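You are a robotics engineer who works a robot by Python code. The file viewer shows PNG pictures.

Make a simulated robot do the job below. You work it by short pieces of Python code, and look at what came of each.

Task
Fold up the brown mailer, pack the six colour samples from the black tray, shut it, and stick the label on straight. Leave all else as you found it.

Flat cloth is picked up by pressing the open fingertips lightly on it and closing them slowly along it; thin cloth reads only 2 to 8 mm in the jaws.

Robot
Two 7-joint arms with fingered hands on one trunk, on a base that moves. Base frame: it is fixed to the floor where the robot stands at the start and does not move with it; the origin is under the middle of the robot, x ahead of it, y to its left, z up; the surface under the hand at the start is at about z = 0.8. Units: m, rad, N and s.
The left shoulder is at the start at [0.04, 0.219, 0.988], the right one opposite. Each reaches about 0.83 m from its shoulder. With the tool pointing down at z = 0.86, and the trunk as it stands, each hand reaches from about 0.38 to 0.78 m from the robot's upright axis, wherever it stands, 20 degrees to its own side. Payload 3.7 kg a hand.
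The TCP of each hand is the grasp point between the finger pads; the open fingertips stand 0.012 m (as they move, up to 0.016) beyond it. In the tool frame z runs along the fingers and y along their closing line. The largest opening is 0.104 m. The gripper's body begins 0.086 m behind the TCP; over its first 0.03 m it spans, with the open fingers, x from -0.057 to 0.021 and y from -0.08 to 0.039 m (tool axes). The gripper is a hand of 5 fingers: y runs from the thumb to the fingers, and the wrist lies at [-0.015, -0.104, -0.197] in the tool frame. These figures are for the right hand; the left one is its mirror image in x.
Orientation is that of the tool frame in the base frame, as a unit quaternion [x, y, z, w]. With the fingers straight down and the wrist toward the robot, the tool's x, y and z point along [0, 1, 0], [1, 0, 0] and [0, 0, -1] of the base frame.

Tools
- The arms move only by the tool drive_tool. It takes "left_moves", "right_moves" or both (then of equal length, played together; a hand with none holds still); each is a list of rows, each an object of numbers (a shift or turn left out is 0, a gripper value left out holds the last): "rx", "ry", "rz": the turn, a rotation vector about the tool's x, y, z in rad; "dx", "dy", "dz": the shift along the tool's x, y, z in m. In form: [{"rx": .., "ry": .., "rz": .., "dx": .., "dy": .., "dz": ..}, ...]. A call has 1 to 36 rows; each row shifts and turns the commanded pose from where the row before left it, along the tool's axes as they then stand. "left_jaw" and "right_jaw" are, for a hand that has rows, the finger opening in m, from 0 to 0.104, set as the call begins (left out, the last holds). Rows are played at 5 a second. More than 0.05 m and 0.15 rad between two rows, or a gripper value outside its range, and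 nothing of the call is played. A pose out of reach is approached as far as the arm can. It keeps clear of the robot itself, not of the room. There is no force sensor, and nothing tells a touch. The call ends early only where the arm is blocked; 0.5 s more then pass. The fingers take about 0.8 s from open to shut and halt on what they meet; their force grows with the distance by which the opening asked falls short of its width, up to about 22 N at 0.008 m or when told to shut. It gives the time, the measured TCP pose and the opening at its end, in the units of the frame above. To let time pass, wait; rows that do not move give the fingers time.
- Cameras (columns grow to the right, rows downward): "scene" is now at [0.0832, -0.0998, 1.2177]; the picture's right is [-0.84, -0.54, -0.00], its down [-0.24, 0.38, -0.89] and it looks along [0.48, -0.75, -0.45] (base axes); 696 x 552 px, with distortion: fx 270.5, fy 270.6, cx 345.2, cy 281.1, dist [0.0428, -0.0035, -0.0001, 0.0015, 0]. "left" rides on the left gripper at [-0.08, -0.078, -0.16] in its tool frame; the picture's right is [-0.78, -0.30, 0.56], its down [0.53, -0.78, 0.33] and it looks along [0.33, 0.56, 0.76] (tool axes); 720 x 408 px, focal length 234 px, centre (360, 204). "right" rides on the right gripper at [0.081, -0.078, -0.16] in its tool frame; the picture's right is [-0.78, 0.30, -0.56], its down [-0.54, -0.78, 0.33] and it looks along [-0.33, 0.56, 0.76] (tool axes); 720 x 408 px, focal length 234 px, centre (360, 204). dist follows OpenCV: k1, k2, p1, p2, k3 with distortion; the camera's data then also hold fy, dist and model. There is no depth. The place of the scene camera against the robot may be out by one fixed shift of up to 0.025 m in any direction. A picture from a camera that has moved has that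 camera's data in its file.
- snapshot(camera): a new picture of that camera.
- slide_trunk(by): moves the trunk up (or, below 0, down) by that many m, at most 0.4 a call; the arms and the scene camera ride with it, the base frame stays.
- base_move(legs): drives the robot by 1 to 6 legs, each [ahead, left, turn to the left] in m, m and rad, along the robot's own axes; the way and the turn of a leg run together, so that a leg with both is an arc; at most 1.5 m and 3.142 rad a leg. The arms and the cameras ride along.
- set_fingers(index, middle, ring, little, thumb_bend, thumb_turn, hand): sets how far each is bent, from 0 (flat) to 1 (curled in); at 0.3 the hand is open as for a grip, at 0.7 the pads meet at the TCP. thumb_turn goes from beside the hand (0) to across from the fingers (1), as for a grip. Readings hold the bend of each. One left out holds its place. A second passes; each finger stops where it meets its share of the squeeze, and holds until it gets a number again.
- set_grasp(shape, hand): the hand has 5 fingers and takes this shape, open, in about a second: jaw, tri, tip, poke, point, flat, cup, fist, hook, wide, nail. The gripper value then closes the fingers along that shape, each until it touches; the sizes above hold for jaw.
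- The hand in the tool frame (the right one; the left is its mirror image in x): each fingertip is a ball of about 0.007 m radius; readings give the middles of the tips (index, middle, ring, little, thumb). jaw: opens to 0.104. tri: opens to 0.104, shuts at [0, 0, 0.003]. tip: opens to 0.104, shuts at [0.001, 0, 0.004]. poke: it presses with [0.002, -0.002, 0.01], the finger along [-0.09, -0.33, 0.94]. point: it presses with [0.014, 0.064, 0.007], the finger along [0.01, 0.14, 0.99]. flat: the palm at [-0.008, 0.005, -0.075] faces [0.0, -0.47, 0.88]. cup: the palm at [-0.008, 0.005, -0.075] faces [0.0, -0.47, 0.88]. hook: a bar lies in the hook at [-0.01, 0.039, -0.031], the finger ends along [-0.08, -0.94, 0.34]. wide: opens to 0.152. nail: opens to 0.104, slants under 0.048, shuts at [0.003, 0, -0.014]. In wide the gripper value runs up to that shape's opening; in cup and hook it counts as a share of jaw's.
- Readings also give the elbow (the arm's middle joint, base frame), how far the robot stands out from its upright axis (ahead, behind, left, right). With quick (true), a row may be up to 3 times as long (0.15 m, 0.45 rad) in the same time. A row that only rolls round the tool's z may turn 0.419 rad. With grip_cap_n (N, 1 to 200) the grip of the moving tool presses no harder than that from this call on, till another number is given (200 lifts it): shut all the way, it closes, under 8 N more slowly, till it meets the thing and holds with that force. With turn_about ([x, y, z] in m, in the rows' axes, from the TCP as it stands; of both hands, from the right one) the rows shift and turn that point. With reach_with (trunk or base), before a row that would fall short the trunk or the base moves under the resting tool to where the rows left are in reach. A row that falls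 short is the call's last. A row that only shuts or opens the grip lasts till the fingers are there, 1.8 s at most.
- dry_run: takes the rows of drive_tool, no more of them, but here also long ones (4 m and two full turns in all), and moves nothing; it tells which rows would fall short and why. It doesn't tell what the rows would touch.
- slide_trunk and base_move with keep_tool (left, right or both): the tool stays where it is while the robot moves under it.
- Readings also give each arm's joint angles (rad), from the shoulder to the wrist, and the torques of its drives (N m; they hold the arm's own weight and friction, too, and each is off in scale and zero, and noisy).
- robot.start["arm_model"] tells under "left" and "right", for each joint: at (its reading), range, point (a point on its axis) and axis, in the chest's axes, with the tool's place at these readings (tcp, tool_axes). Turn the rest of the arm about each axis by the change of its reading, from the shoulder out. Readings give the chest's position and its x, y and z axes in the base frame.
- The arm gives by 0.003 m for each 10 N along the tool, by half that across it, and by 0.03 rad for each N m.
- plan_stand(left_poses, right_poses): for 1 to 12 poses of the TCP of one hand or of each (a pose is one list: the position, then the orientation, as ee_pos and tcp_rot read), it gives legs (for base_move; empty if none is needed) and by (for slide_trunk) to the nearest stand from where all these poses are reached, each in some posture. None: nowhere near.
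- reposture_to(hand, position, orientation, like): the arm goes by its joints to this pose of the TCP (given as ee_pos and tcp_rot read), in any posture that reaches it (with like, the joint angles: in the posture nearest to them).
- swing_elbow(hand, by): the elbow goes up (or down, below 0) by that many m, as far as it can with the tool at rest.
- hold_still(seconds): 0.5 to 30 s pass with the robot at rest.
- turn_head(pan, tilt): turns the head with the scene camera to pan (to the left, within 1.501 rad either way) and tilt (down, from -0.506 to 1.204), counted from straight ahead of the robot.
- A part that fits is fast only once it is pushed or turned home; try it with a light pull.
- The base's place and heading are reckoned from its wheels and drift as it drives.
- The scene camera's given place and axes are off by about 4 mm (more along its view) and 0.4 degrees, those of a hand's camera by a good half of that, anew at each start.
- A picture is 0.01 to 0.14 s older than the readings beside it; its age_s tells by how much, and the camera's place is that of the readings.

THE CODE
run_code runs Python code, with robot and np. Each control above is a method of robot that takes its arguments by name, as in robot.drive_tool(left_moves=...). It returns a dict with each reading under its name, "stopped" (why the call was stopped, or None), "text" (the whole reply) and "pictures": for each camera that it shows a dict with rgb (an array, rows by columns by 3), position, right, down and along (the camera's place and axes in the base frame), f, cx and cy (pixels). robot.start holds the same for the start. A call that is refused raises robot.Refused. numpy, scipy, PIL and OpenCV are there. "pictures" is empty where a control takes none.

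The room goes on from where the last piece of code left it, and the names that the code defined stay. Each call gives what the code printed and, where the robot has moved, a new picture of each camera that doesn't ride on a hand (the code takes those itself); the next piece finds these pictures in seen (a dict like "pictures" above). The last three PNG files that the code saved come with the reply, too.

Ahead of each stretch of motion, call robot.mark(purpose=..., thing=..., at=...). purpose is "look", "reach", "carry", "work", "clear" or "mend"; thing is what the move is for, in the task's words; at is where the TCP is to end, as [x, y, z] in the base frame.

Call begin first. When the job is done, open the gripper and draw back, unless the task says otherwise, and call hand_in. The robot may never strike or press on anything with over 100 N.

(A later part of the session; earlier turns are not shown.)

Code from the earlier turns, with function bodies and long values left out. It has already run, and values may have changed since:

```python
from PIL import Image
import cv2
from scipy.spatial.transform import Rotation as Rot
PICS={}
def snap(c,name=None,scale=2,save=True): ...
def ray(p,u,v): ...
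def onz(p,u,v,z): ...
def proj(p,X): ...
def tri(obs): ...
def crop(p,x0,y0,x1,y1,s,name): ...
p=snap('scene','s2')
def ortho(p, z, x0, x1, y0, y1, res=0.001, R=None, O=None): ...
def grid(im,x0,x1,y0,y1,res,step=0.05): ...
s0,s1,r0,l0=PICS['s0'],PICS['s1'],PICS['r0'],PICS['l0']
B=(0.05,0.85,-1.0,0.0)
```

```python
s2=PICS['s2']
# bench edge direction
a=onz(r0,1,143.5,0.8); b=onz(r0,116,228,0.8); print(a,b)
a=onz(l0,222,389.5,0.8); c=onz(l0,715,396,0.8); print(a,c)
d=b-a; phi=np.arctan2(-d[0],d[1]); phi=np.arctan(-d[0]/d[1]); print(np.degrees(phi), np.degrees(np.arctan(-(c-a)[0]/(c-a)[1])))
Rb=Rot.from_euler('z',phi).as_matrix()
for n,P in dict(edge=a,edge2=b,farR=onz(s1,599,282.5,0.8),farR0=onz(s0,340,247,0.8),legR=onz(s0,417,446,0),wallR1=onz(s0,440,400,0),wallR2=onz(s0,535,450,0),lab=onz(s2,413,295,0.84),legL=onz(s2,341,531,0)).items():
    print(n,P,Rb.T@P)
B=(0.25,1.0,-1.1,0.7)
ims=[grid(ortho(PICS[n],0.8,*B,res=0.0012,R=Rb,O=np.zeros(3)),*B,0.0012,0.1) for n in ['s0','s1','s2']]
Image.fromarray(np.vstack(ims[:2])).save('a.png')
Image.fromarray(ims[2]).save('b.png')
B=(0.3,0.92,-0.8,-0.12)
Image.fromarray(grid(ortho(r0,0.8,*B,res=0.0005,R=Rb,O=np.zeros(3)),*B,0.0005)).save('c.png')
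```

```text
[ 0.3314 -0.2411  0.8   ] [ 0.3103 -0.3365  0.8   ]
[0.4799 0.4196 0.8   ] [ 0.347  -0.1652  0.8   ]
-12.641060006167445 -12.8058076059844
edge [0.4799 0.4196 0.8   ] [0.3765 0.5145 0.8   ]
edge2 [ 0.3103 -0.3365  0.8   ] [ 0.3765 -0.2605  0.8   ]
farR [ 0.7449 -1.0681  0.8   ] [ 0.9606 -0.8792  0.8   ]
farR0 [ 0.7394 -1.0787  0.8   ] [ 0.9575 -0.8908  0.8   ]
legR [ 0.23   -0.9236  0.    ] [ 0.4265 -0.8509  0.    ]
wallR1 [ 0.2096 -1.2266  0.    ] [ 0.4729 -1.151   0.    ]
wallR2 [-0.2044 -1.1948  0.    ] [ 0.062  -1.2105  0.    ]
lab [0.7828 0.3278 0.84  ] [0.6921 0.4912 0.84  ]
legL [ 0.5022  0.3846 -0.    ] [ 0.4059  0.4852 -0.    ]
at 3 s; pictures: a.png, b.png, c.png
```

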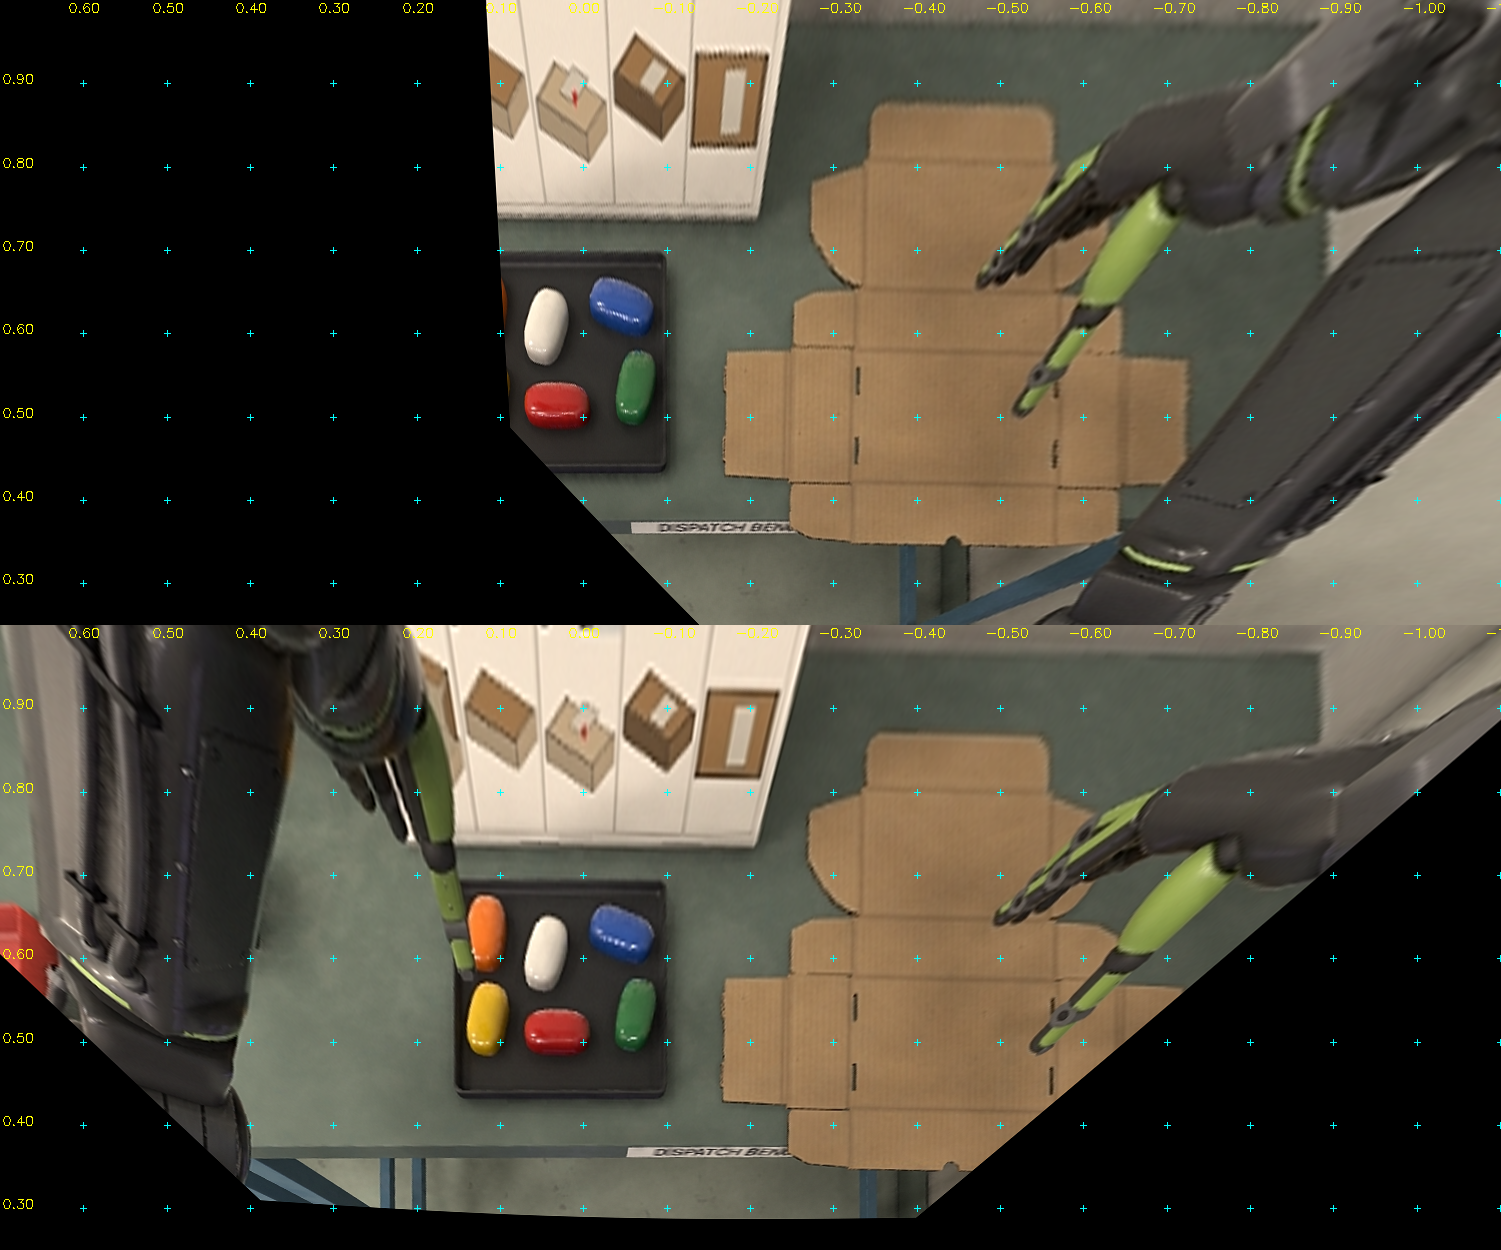

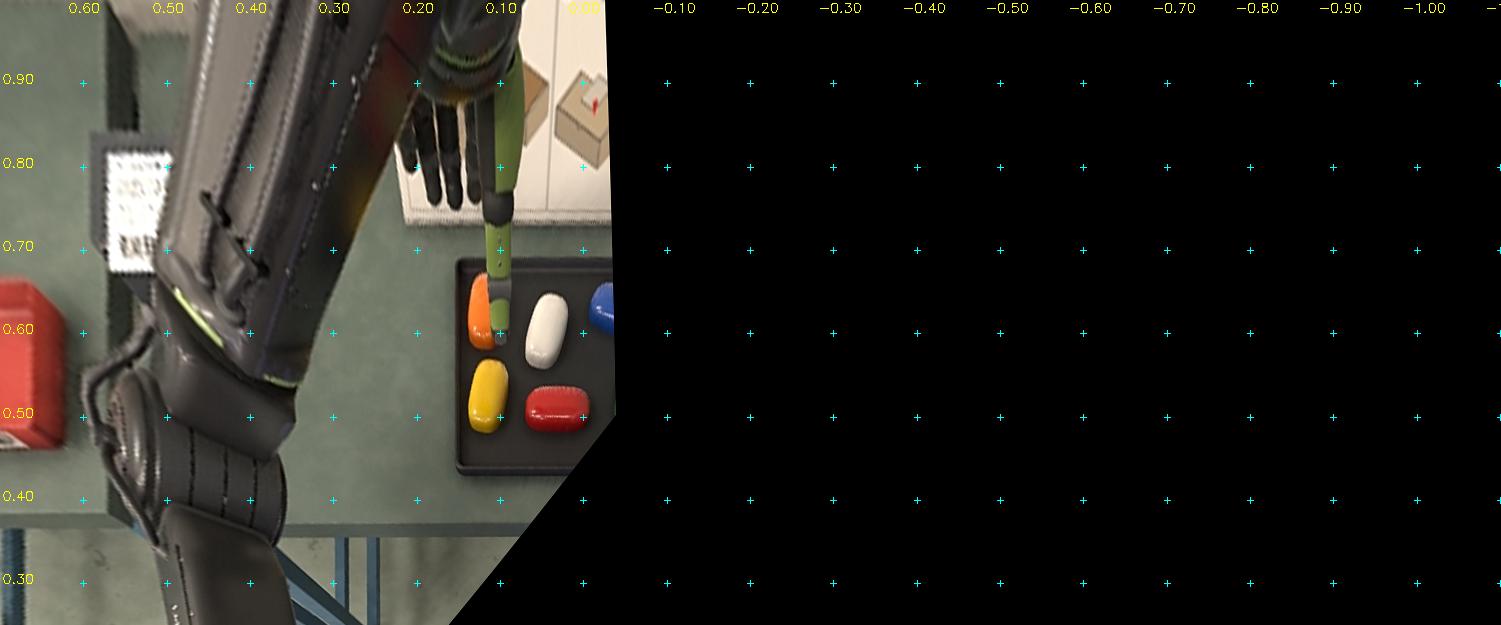

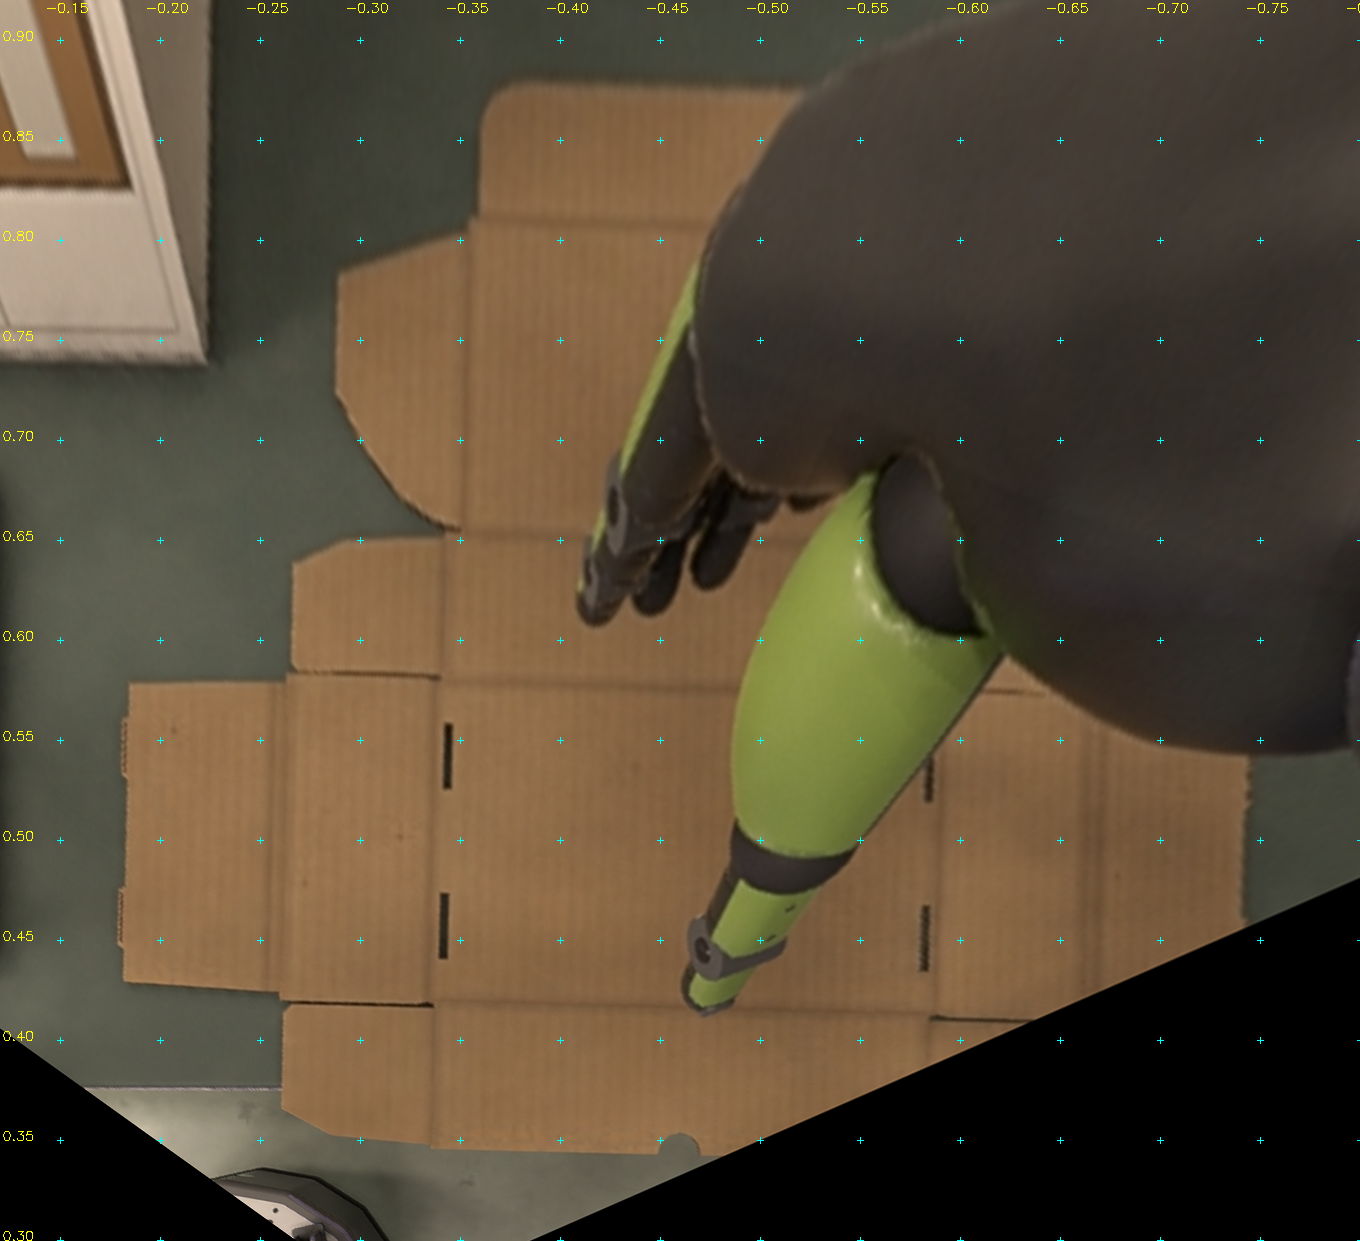

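```python
def pose(r,h):
    T=np.eye(4);T[:3,:3]=Rot.from_quat(r[h+'_tcp_rot']).as_matrix();T[:3,3]=r[h+'_ee_pos'];return T
def shifted(p,sh):
    q=dict(p);q['position']=np.array(p['position'])+sh;return q
TR=pose(robot.start,'right');TL=pose(robot.start,'left')
def mark_pts(p,P,name,box,s):
    im=np.array(crop(p,*box,s,name))
    for u,v in proj(p,P):
        cv2.circle(im,(int((u+.5-box[0])*s),int((v+.5-box[1])*s)),4,(255,0,0),-1)
    Image.fromarray(im).save(name+'.png')
tipsR=np.array(robot.start['right_fingertips'])@TR[:3,:3].T+TR[:3,3]
tipsL=np.array(robot.start['left_fingertips'])@TL[:3,:3].T+TL[:3,3]
sh=np.array([0,-0.018,0])
mark_pts(shifted(s0,sh),tipsR,'a',(280,180,440,340),7)
mark_pts(r0,tipsR,'b',(290,130,490,360),5)
# side profile: plane tool x=0.005 ; image up = -z, left = +y
Rp=np.stack([-TR[:3,2],TR[:3,1],TR[:3,0]],1)
B=(-0.03,0.26,-0.17,0.12)
Image.fromarray(grid(ortho(shifted(s0,sh),0.003,*B,res=0.0003,R=Rp,O=TR[:3,3]),*B,0.0003,0.02)).save('c.png')
```

```text
at 3 s; pictures: a.png, b.png, c.png
```

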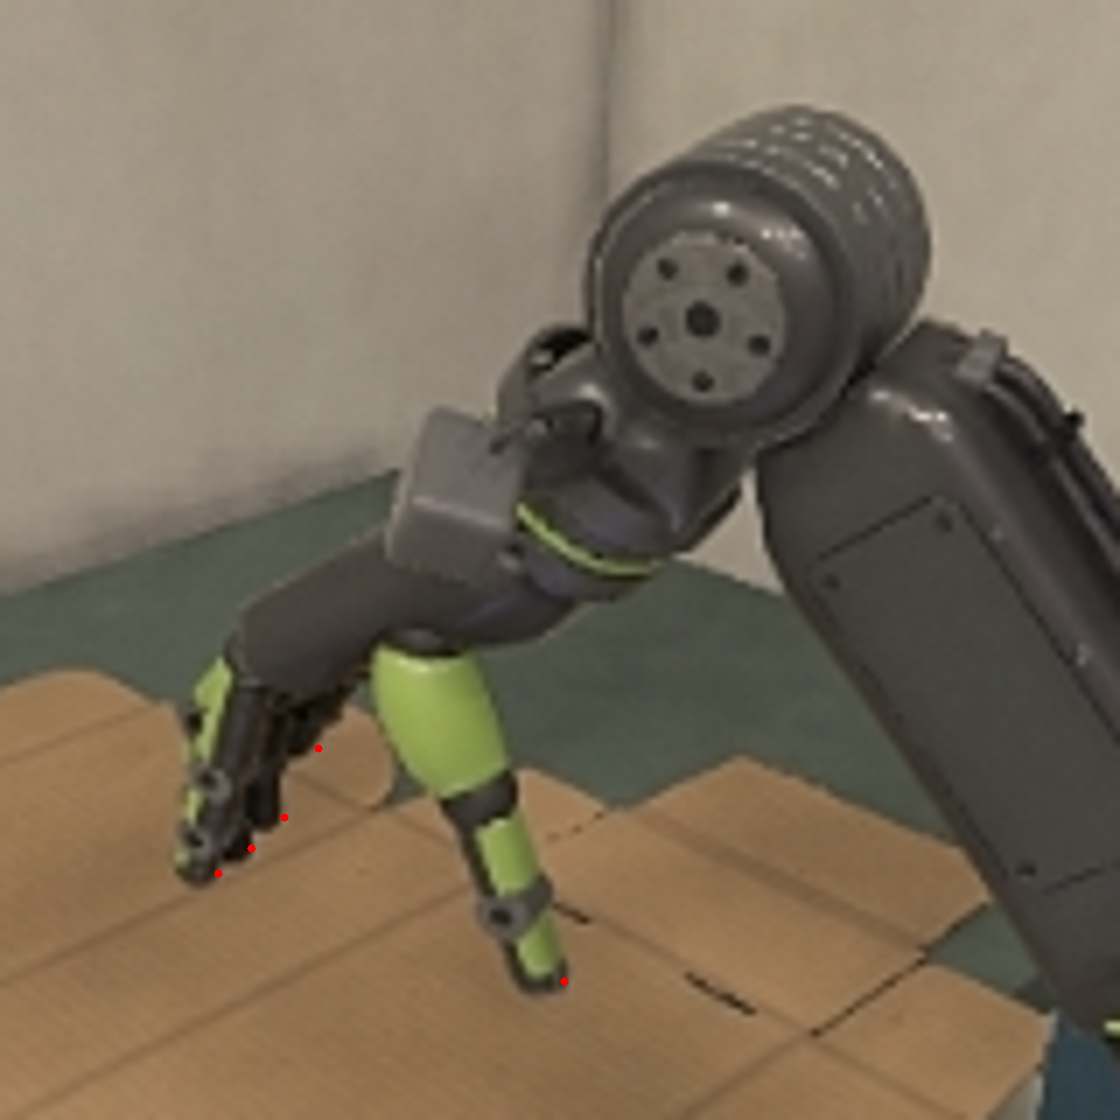

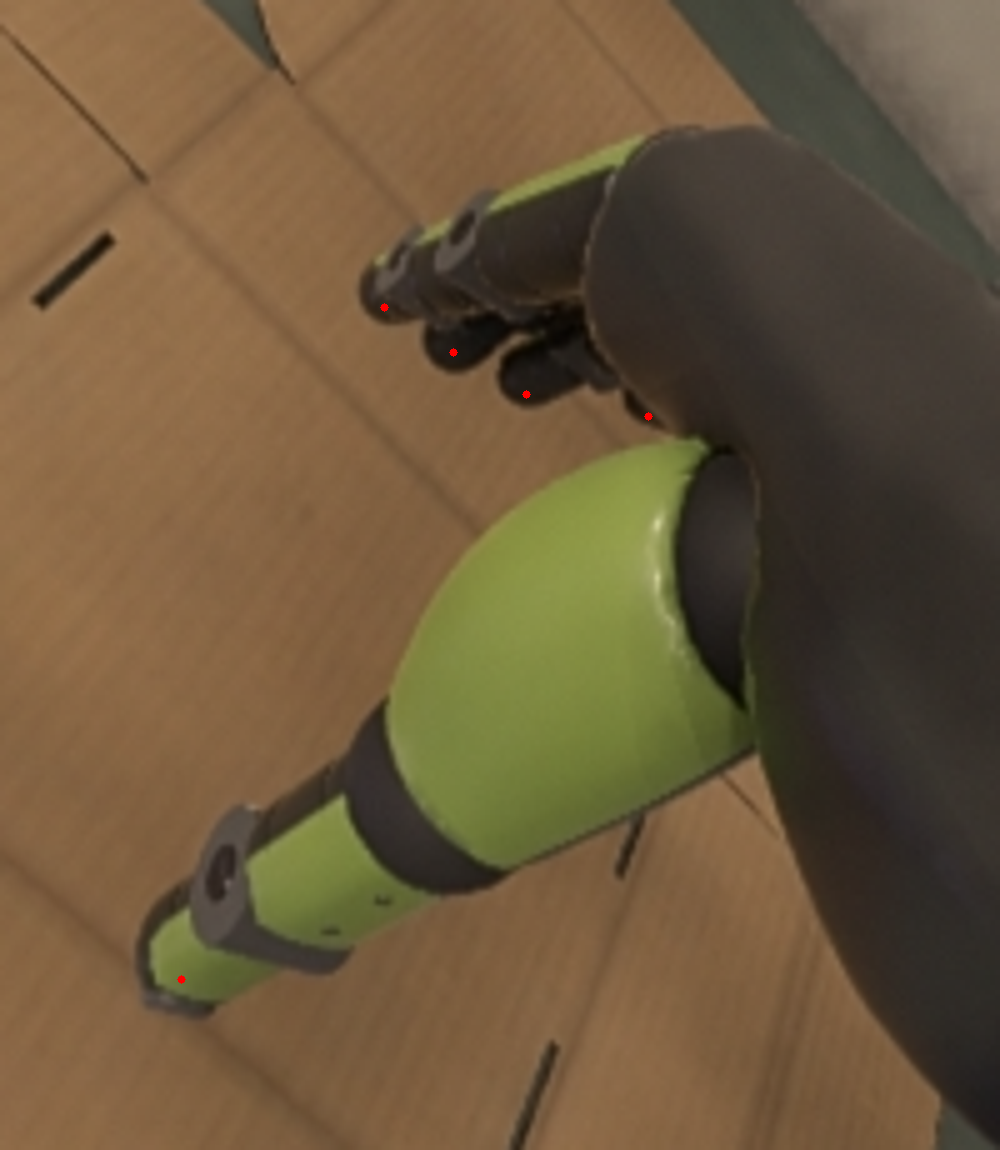

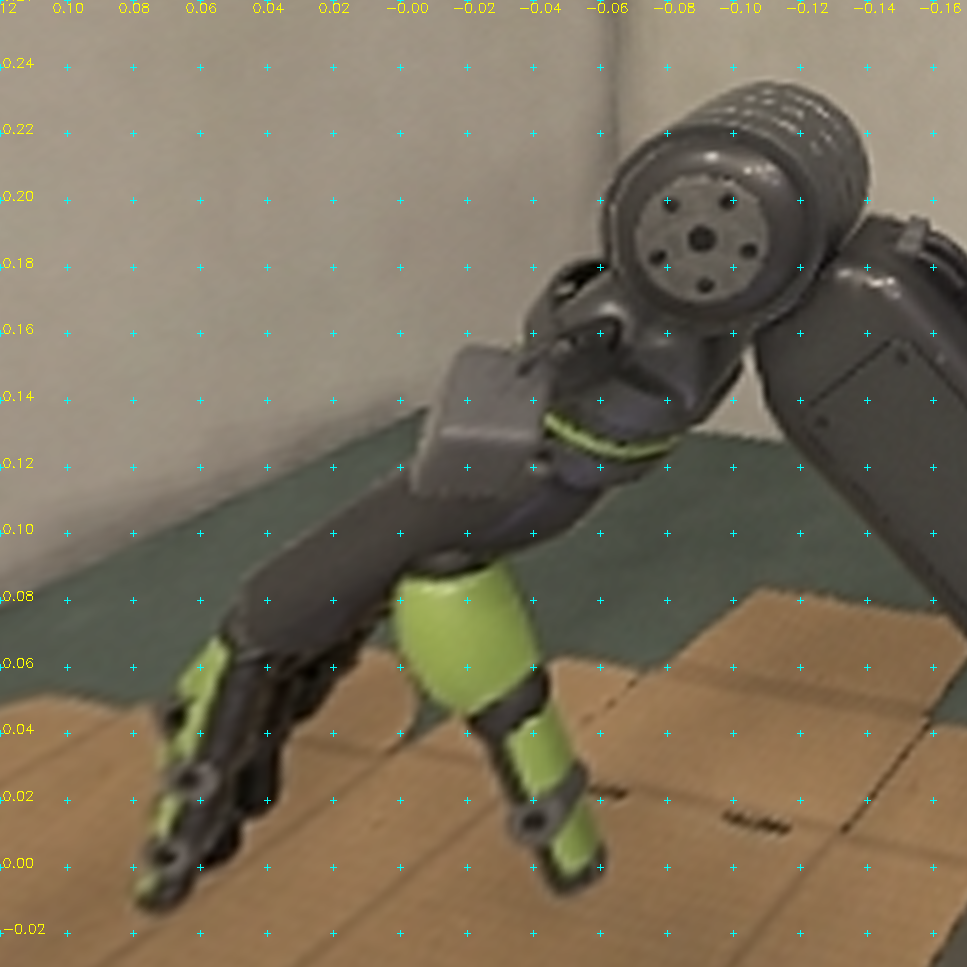

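```python
from scipy.optimize import least_squares
AM=robot.start['arm_model']
def rv(a,t): return Rot.from_rotvec(np.array(a)/np.linalg.norm(a)*t).as_matrix()
def fk(h,q,allp=False):
    m=AM[h];R=np.eye(3);t=np.zeros(3);pts=[];axs=[]
    for i in range(7):
        p=np.array(m['point'][i]);a=np.array(m['axis'][i]);a=a/np.linalg.norm(a)
        pts.append(R@p+t);axs.append(R@a)
        th=q[i]-m['at'][i];K=np.array([[0,-a[2],a[1]],[a[2],0,-a[0]],[-a[1],a[0],0]])
        Ri=np.eye(3)+np.sin(th)*K+(1-np.cos(th))*K@K
        t=R@(p-Ri@p)+t;R=R@Ri
    T=np.eye(4);T[:3,:3]=R@np.array(m['tool_axes']).T;T[:3,3]=R@np.array(m['tcp'])+t
    return (T,np.array(pts),np.array(axs)) if allp else T
def ik(h,T,q0,it=40):
    # T in chest frame; damped least squares nearest to q0
    q=np.array(q0,float);lo,hi=np.array(AM[h]['range']).T
    for k in range(it):
        F,pts,axs=fk(h,q,True)
        e=np.r_[T[:3,3]-F[:3,3],0.3*Rot.from_matrix(T[:3,:3]@F[:3,:3].T).as_rotvec()]
        if np.linalg.norm(e)<2e-4:break
        J=np.vstack([np.cross(axs,F[:3,3]-pts).T,0.3*axs.T])
        dq=J.T@np.linalg.solve(J@J.T+1e-4*np.eye(6),e)
        blk=((q>=hi-1e-6)&(dq>0))|((q<=lo+1e-6)&(dq<0))
        if blk.any():
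            J[:,blk]=0;dq=J.T@np.linalg.solve(J@J.T+1e-4*np.eye(6),e)
        q=np.clip(q+dq*min(1,0.4/np.abs(dq).max()),lo,hi)
    return q,np.linalg.norm(e),pts
DOWN=np.array([[0,1,0],[1,0,0],[0,0,-1.]])
def ori(yaw=0,pitch=0,roll=0):
    # degrees. yaw about z (0: wrist toward robot); pitch>0: wrist lowered (tool z tips toward its +y side); roll about horizontal y-tool direction (>0: tool z tips to the left)
    return Rot.from_euler('ZXY',[yaw,roll,-pitch],degrees=True).as_matrix()@DOWN
def mk(p,R):
    T=np.eye(4);T[:3,:3]=R;T[:3,3]=p;return T
print(ori(0,30)[:,2],ori(0,0,30)[:,2])
# wall corner
o,d=ray(s0,369,150); ob=Rb.T@o; db=Rb.T@d
for X in (0.97,1.0,1.03): print('corner',ob+db*(X-ob[0])/db[0])
for zc in (0.99,1.1,1.2):
  print('chest',zc)
  for h,p,R in [('right',[0.38,-0.05,0.80],ori(0,20)),('right',[0.38,-0.05,0.80],ori(20,45)),('right',[0.5,-0.2,0.82],ori(90)),('right',[0.5,-0.14,0.82],ori(90)),('right',[0.5,-0.28,0.82],ori(-90)),('right',[0.7,-0.15,0.82],ori(0)),('right',[0.85,-0.05,0.82],ori(0)),('left',[0.5,0.05,0.82],ori(-60)),('left',[0.62,0.58,0.82],ori(0)),('left',[0.62,0.4,0.82],ori(-90))]:
    q,e,pts=ik(h,mk(np.array(p)-[0,0,zc],R),[0.4,0.6,0.3*(1 if h=='right' else -1),1.6,1.0 if h=='right' else -1,-1.0 if h=='right' else 1,0],100)
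    print(h,p,np.round(q,2),round(e,4),np.round(pts[3]+[0,0,zc],2))
```

```text
[ 0.5    0.    -0.866] [ 0.     0.5   -0.866]
corner [ 0.97   -1.0825  1.1927]
corner [ 1.     -1.1172  1.1919]
corner [ 1.03   -1.1519  1.191 ]
chest 0.99
right [0.38, -0.05, 0.8] [ 0.42  0.07 -0.84  2.49 -0.41 -2.    0.6 ] 0.0001 [ 0.18 -0.23  0.71]
right [0.38, -0.05, 0.8] [-0.34 -0.15 -0.37  2.51  0.01 -0.8  -0.26] 0.019 [-0.05 -0.17  0.69]
right [0.5, -0.2, 0.82] [ 1.02  0.6  -0.51  1.44  1.54 -1.81 -0.92] 0.0 [ 0.28 -0.39  0.87]
right [0.5, -0.14, 0.82] [ 1.05  0.51 -0.58  1.48  1.5  -1.75 -0.81] 0.0 [ 0.29 -0.36  0.87]
right [0.5, -0.28, 0.82] [ 0.88 -0.37  0.26  1.63 -1.31 -2.01  0.79] 0.0 [ 0.28 -0.11  0.82]
right [0.7, -0.15, 0.82] [ 1.22  0.14 -0.52  0.96  0.39 -1.43  0.33] 0.0001 [ 0.34 -0.25  0.9 ]
right [0.85, -0.05, 0.82] [ 1.39 -0.06 -0.78  0.51  0.43 -1.09  0.45] 0.1026 [ 0.35 -0.14  1.  ]
left [0.5, 0.05, 0.82] [ 0.97  0.32 -0.59  1.72 -2.09  1.66  3.  ] 0.0 [0.3  0.31 0.83]
left [0.62, 0.58, 0.82] [ 1.49  0.83 -0.96  0.4   1.35 -1.15 -0.53] 0.0 [0.27 0.44 0.98]
left [0.62, 0.4, 0.82] [ 1.47  0.6  -0.7   0.45 -1.76  1.92  1.46] 0.0503 [0.33 0.35 1.02]
chest 1.1
right [0.38, -0.05, 0.8] [-0.15 -0.04 -0.65  2.34 -0.61 -1.34  0.44] 0.0 [ 0.01 -0.19  0.79]
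right [0.38, -0.05, 0.8] [-0.51 -0.04 -0.3   2.29  0.18 -0.41 -0.35] 0.0 [-0.1  -0.2   0.81]
right [0.5, -0.2, 0.82] [ 0.8   0.58 -0.49  1.41  1.42 -1.67 -1.09] 0.0001 [ 0.25 -0.38  0.93]
right [0.5, -0.14, 0.82] [ 0.83  0.48 -0.56  1.45  1.36 -1.62 -0.98] 0.0001 [ 0.26 -0.36  0.92]
right [0.5, -0.28, 0.82] [ 0.63 -0.22  0.1   1.59 -1.   -1.99  1.08] 0.0 [ 0.24 -0.15  0.86]
right [0.7, -0.15, 0.82] [ 1.03  0.11 -0.48  0.92  0.29 -1.23  0.32] 0.0 [ 0.32 -0.24  0.95]
right [0.85, -0.05, 0.82] [ 1.27 -0.08 -0.9   0.43  0.4  -0.96  0.52] 0.1184 [ 0.34 -0.13  1.06]
left [0.5, 0.05, 0.82] [ 0.75  0.34 -0.63  1.69 -2.21  1.45  2.87] 0.0 [0.26 0.32 0.89]
left [0.62, 0.58, 0.82] [ 1.41  0.76 -1.65  0.22  2.15 -0.89 -0.73] 0.0002 [0.28 0.43 1.06]
left [0.62, 0.4, 0.82] [ 1.29  0.59 -0.75  0.43 -1.69  1.76  1.35] 0.0545 [0.33 0.35 1.08]
chest 1.2
right [0.38, -0.05, 0.8] [-0.42 -0.23 -0.4   2.09 -0.63 -0.8   0.31] 0.0 [-0.07 -0.14  0.91]
right [0.38, -0.05, 0.8] [-0.48  0.05 -0.32  1.96  0.48 -0.06 -0.58] 0.0 [-0.09 -0.23  0.91]
right [0.5, -0.2, 0.82] [ 0.67  0.51 -0.49  1.25  1.32 -1.54 -1.29] 0.0 [ 0.23 -0.36  0.99]
right [0.5, -0.14, 0.82] [ 0.69  0.43 -0.57  1.3   1.27 -1.48 -1.18] 0.0 [ 0.24 -0.34  0.99]
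right [0.5, -0.28, 0.82] [ 0.49 -0.14  0.04  1.45 -0.83 -1.84  1.33] 0.0001 [ 0.2  -0.17  0.93]
right [0.7, -0.15, 0.82] [ 0.95  0.04 -0.42  0.68  0.2  -0.96  0.27] 0.0 [ 0.31 -0.22  1.03]
right [0.85, -0.05, 0.82] [ 1.14 -0.06 -1.06  0.43  0.42 -0.81  0.65] 0.138 [ 0.33 -0.13  1.11]
left [0.5, 0.05, 0.82] [ 0.56  0.28 -0.59  1.54 -2.32  1.28  2.68] 0.0 [0.22 0.3  0.95]
left [0.62, 0.58, 0.82] [ 1.21  0.63 -2.52  0.03  0.16  0.79  2.17] 0.0306 [0.27 0.43 1.14]
left [0.62, 0.4, 0.82] [ 1.28  0.44 -0.83  0.04 -1.66  1.61  1.07] 0.079 [0.29 0.38 1.1 ]
at 3 s; pictures: none, as the robot has not moved
```

```python
def leg_to(r,x,y,th):
    x0,y0,t0=r['robot x, y, heading']; d=Rot.from_euler('z',-t0).as_matrix()[:2,:2]@np.array([x-x0,y-y0]); t=th-t0
    V=np.eye(2) if abs(t)<1e-6 else np.array([[np.sin(t),-(1-np.cos(t))],[1-np.cos(t),np.sin(t)]])/t
    a=np.linalg.solve(V,d); return [float(a[0]),float(a[1]),float(t)]
tg=Rb@np.array([0.0,-0.45,0])
robot.mark(purpose='reach',thing='brown mailer',at=[0.39,-0.56,0.93])
r=robot.slide_trunk(by=0.13)
r=robot.base_move(legs=[leg_to(r,tg[0],tg[1],np.radians(-14))])
r=robot.turn_head(pan=0,tilt=0.85)
print(r['text']); LAST=r
snap('scene','s3');snap('left','l3');snap('right','r3')
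```

```text
clock: 13.8
left_ee_pos: [0.411, -0.5178, 1.0676]
left_tcp_rot: [0.78, 0.626, 0.0, -0.001]
left_gripper_width: 0.1037
left_shape: jaw
left_bend: [0.3, 0.3, 0.3, 0.3, 0.3, 0.97]
left_fingertips: [[-0.0066, 0.0579, 0.0029], [0.0111, 0.0595, 0.005], [0.0277, 0.0599, -0.0002], [0.0426, 0.0567, -0.0193], [0.0005, -0.0589, 0.0021]]
left_joint angles: [1.449, 0.079, -0.915, 1.616, 0.731, -2.012, 1.068]
left_joint torques: [16.88, -2.12, 4.2, 3.63, -0.61, 0.51, 0.03]
left_elbow: [0.3179, -0.2438, 1.0907]
right_ee_pos: [0.1565, -0.9541, 1.0466]
right_tcp_rot: [0.78, 0.626, 0.0, -0.001]
right_gripper_width: 0.1033
right_shape: jaw
right_bend: [0.3, 0.3, 0.3, 0.3, 0.3, 0.97]
right_fingertips: [[0.0066, 0.0585, 0.003], [-0.0106, 0.0594, 0.0029], [-0.0277, 0.0594, 0.0001], [-0.043, 0.0567, -0.0188], [0.0002, -0.0593, 0.0021]]
right_joint angles: [0.059, 1.213, 0.775, 1.922, 1.34, -1.815, 0.094]
right_joint torques: [5.17, 12.96, 6.16, 2.02, -0.16, 0.92, -0.22]
right_elbow: [-0.132, -0.9092, 1.0207]
trunk travel left (down, up): [-0.355, 0.116]
robot x, y, heading: [-0.0841, -0.3915, -0.215]
stands out: [0.585, 0.371, 0.292, 0.586]
chest position: [-0.0799, -0.3911, 1.1158]
chest axes: [[0.9764, -0.2159, -0.0014], [0.2159, 0.9764, 0.0023], [0.0008, -0.0025, 1.0]]
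head pan, tilt: [0.002, 0.85]
at 14 s; pictures: scene, s3.png, l3.png, r3.png
```

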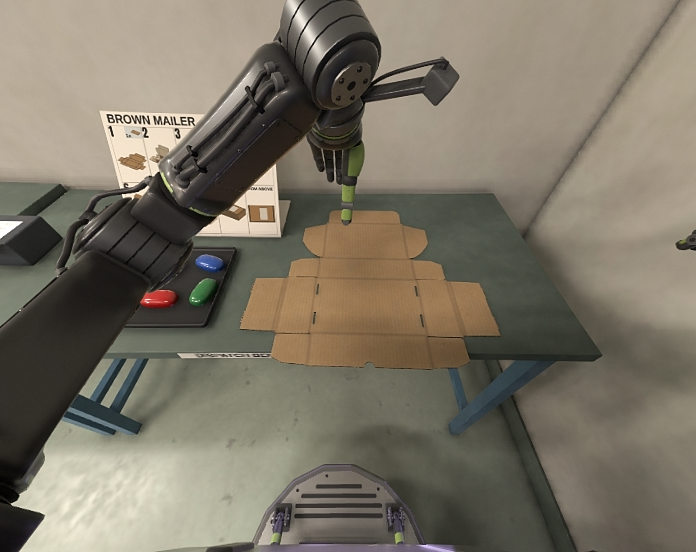

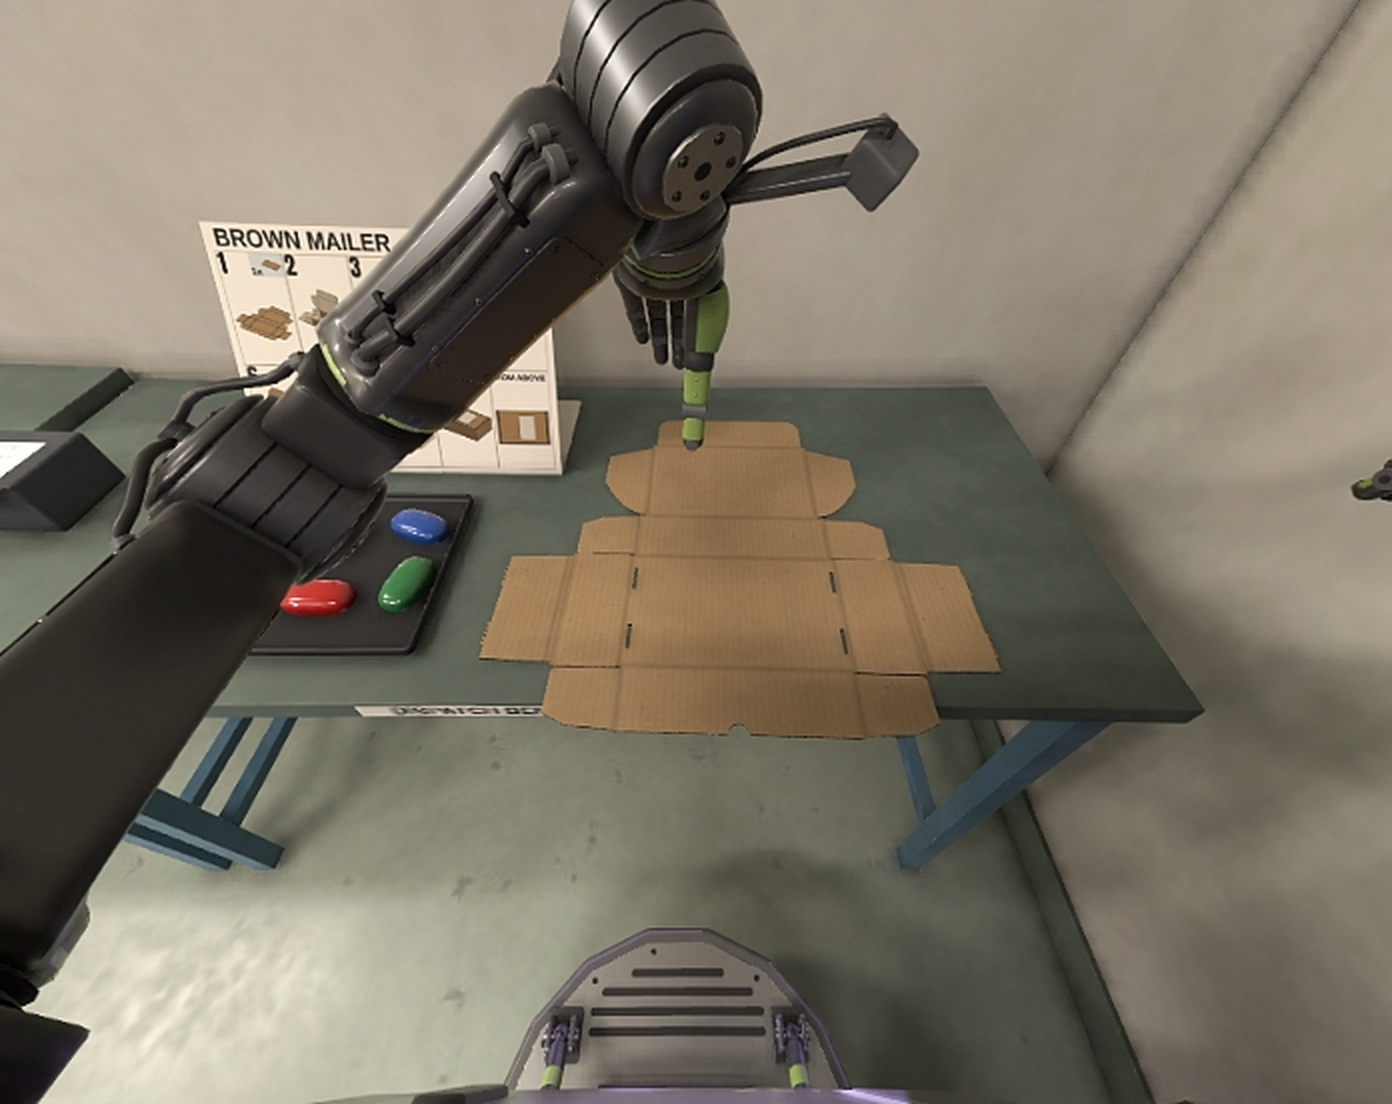

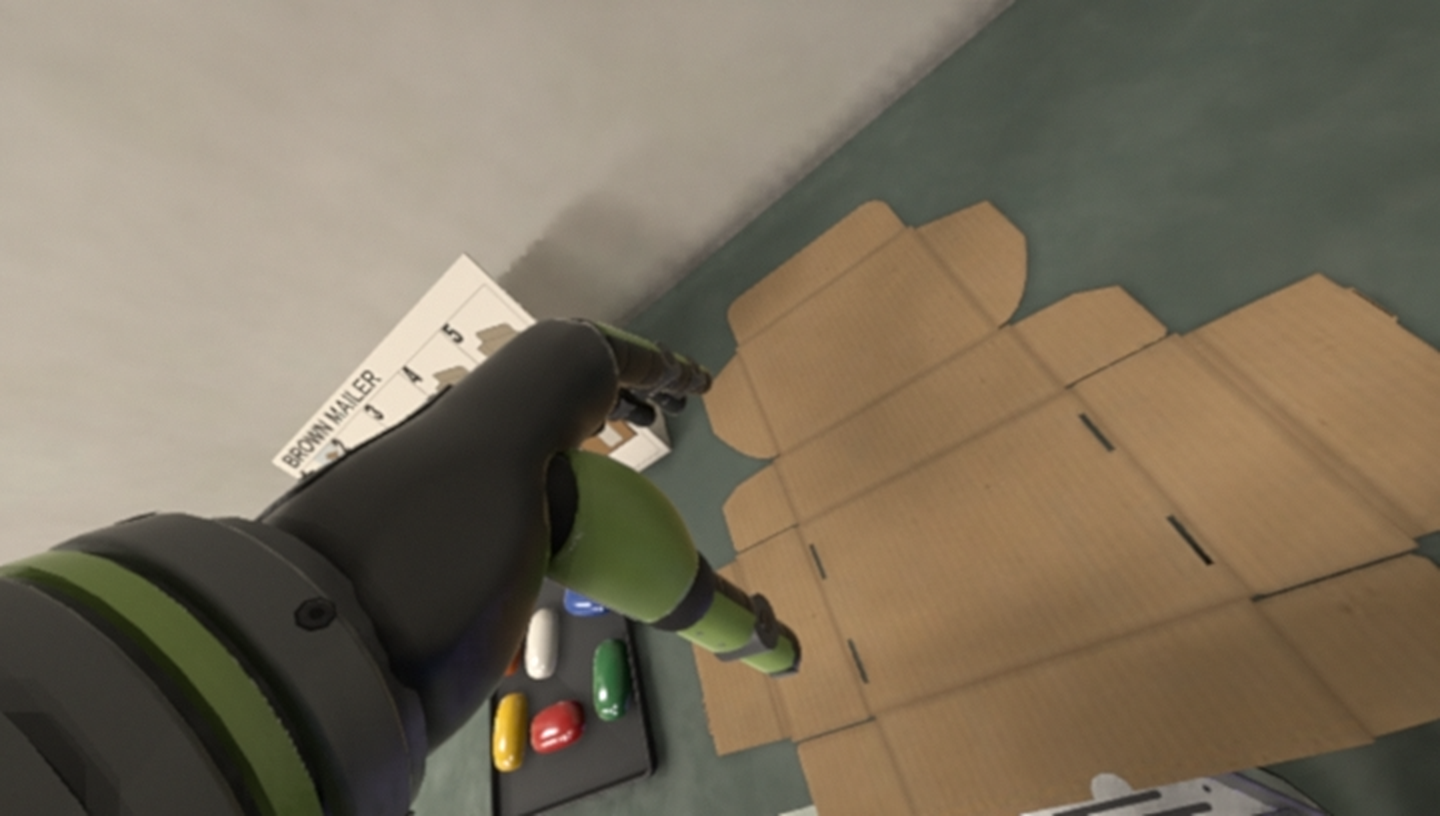

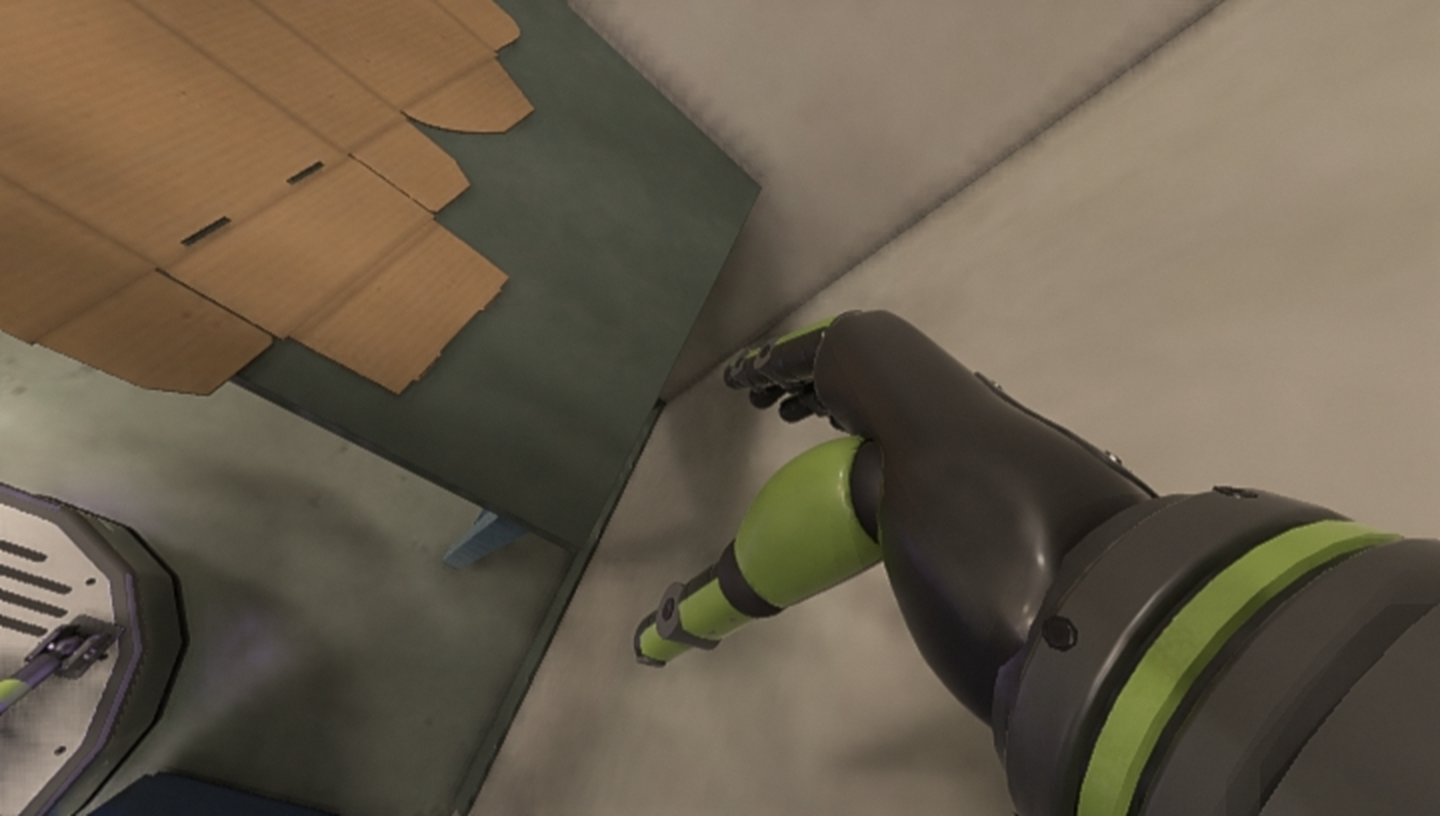

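```python
s3,l3,r3=PICS['s3'],PICS['l3'],PICS['r3']
B=(0.32,0.90,-0.77,-0.15)
for n in ['l3','r3','s3']:
    Image.fromarray(grid(ortho(PICS[n],0.8,*B,res=0.0005,R=Rb,O=np.zeros(3)),*B,0.0005)).save(f'o_{n}.png')
for obs in [[(l3,540.5,207),(r3,160.5,82)],[(l3,555.5,224),(r3,144,90.5)],[(l3,585.5,258.5),(r3,114,109.5)],[(l3,604.5,281),(r3,91.5,121.5)],[(l3,659,136.5),(r3,254.5,138.5)],[(l3,494,100),(r3,267,55)]]:
    X,e=tri(obs);print(X,Rb.T@X,e)
```

```text
[ 0.4065 -0.6927  0.8064] [ 0.5482 -0.587   0.8064] [5.221184373316084e-05, 5.221184373317752e-05]
[ 0.3765 -0.685   0.8084] [ 0.5172 -0.586   0.8084] [9.999603627747353e-05, 9.999603627759044e-05]
[ 0.3253 -0.6728  0.8073] [ 0.4646 -0.5853  0.8073] [0.0007737764161414102, 0.0007737764161411017]
[ 0.2957 -0.6645  0.8075] [ 0.434  -0.5837  0.8075] [1.9178392597647627e-05, 1.9178392597674143e-05]
[ 0.3832 -0.8479  0.8073] [ 0.5595 -0.7435  0.8073] [5.895709200034686e-05, 5.8957092000407345e-05]
[ 0.6041 -0.8035  0.8067] [ 0.7653 -0.6518  0.8067] [0.0005199947566068764, 0.0005199947566067935]
at 14 s; pictures: o_l3.png, o_r3.png, o_s3.png
```

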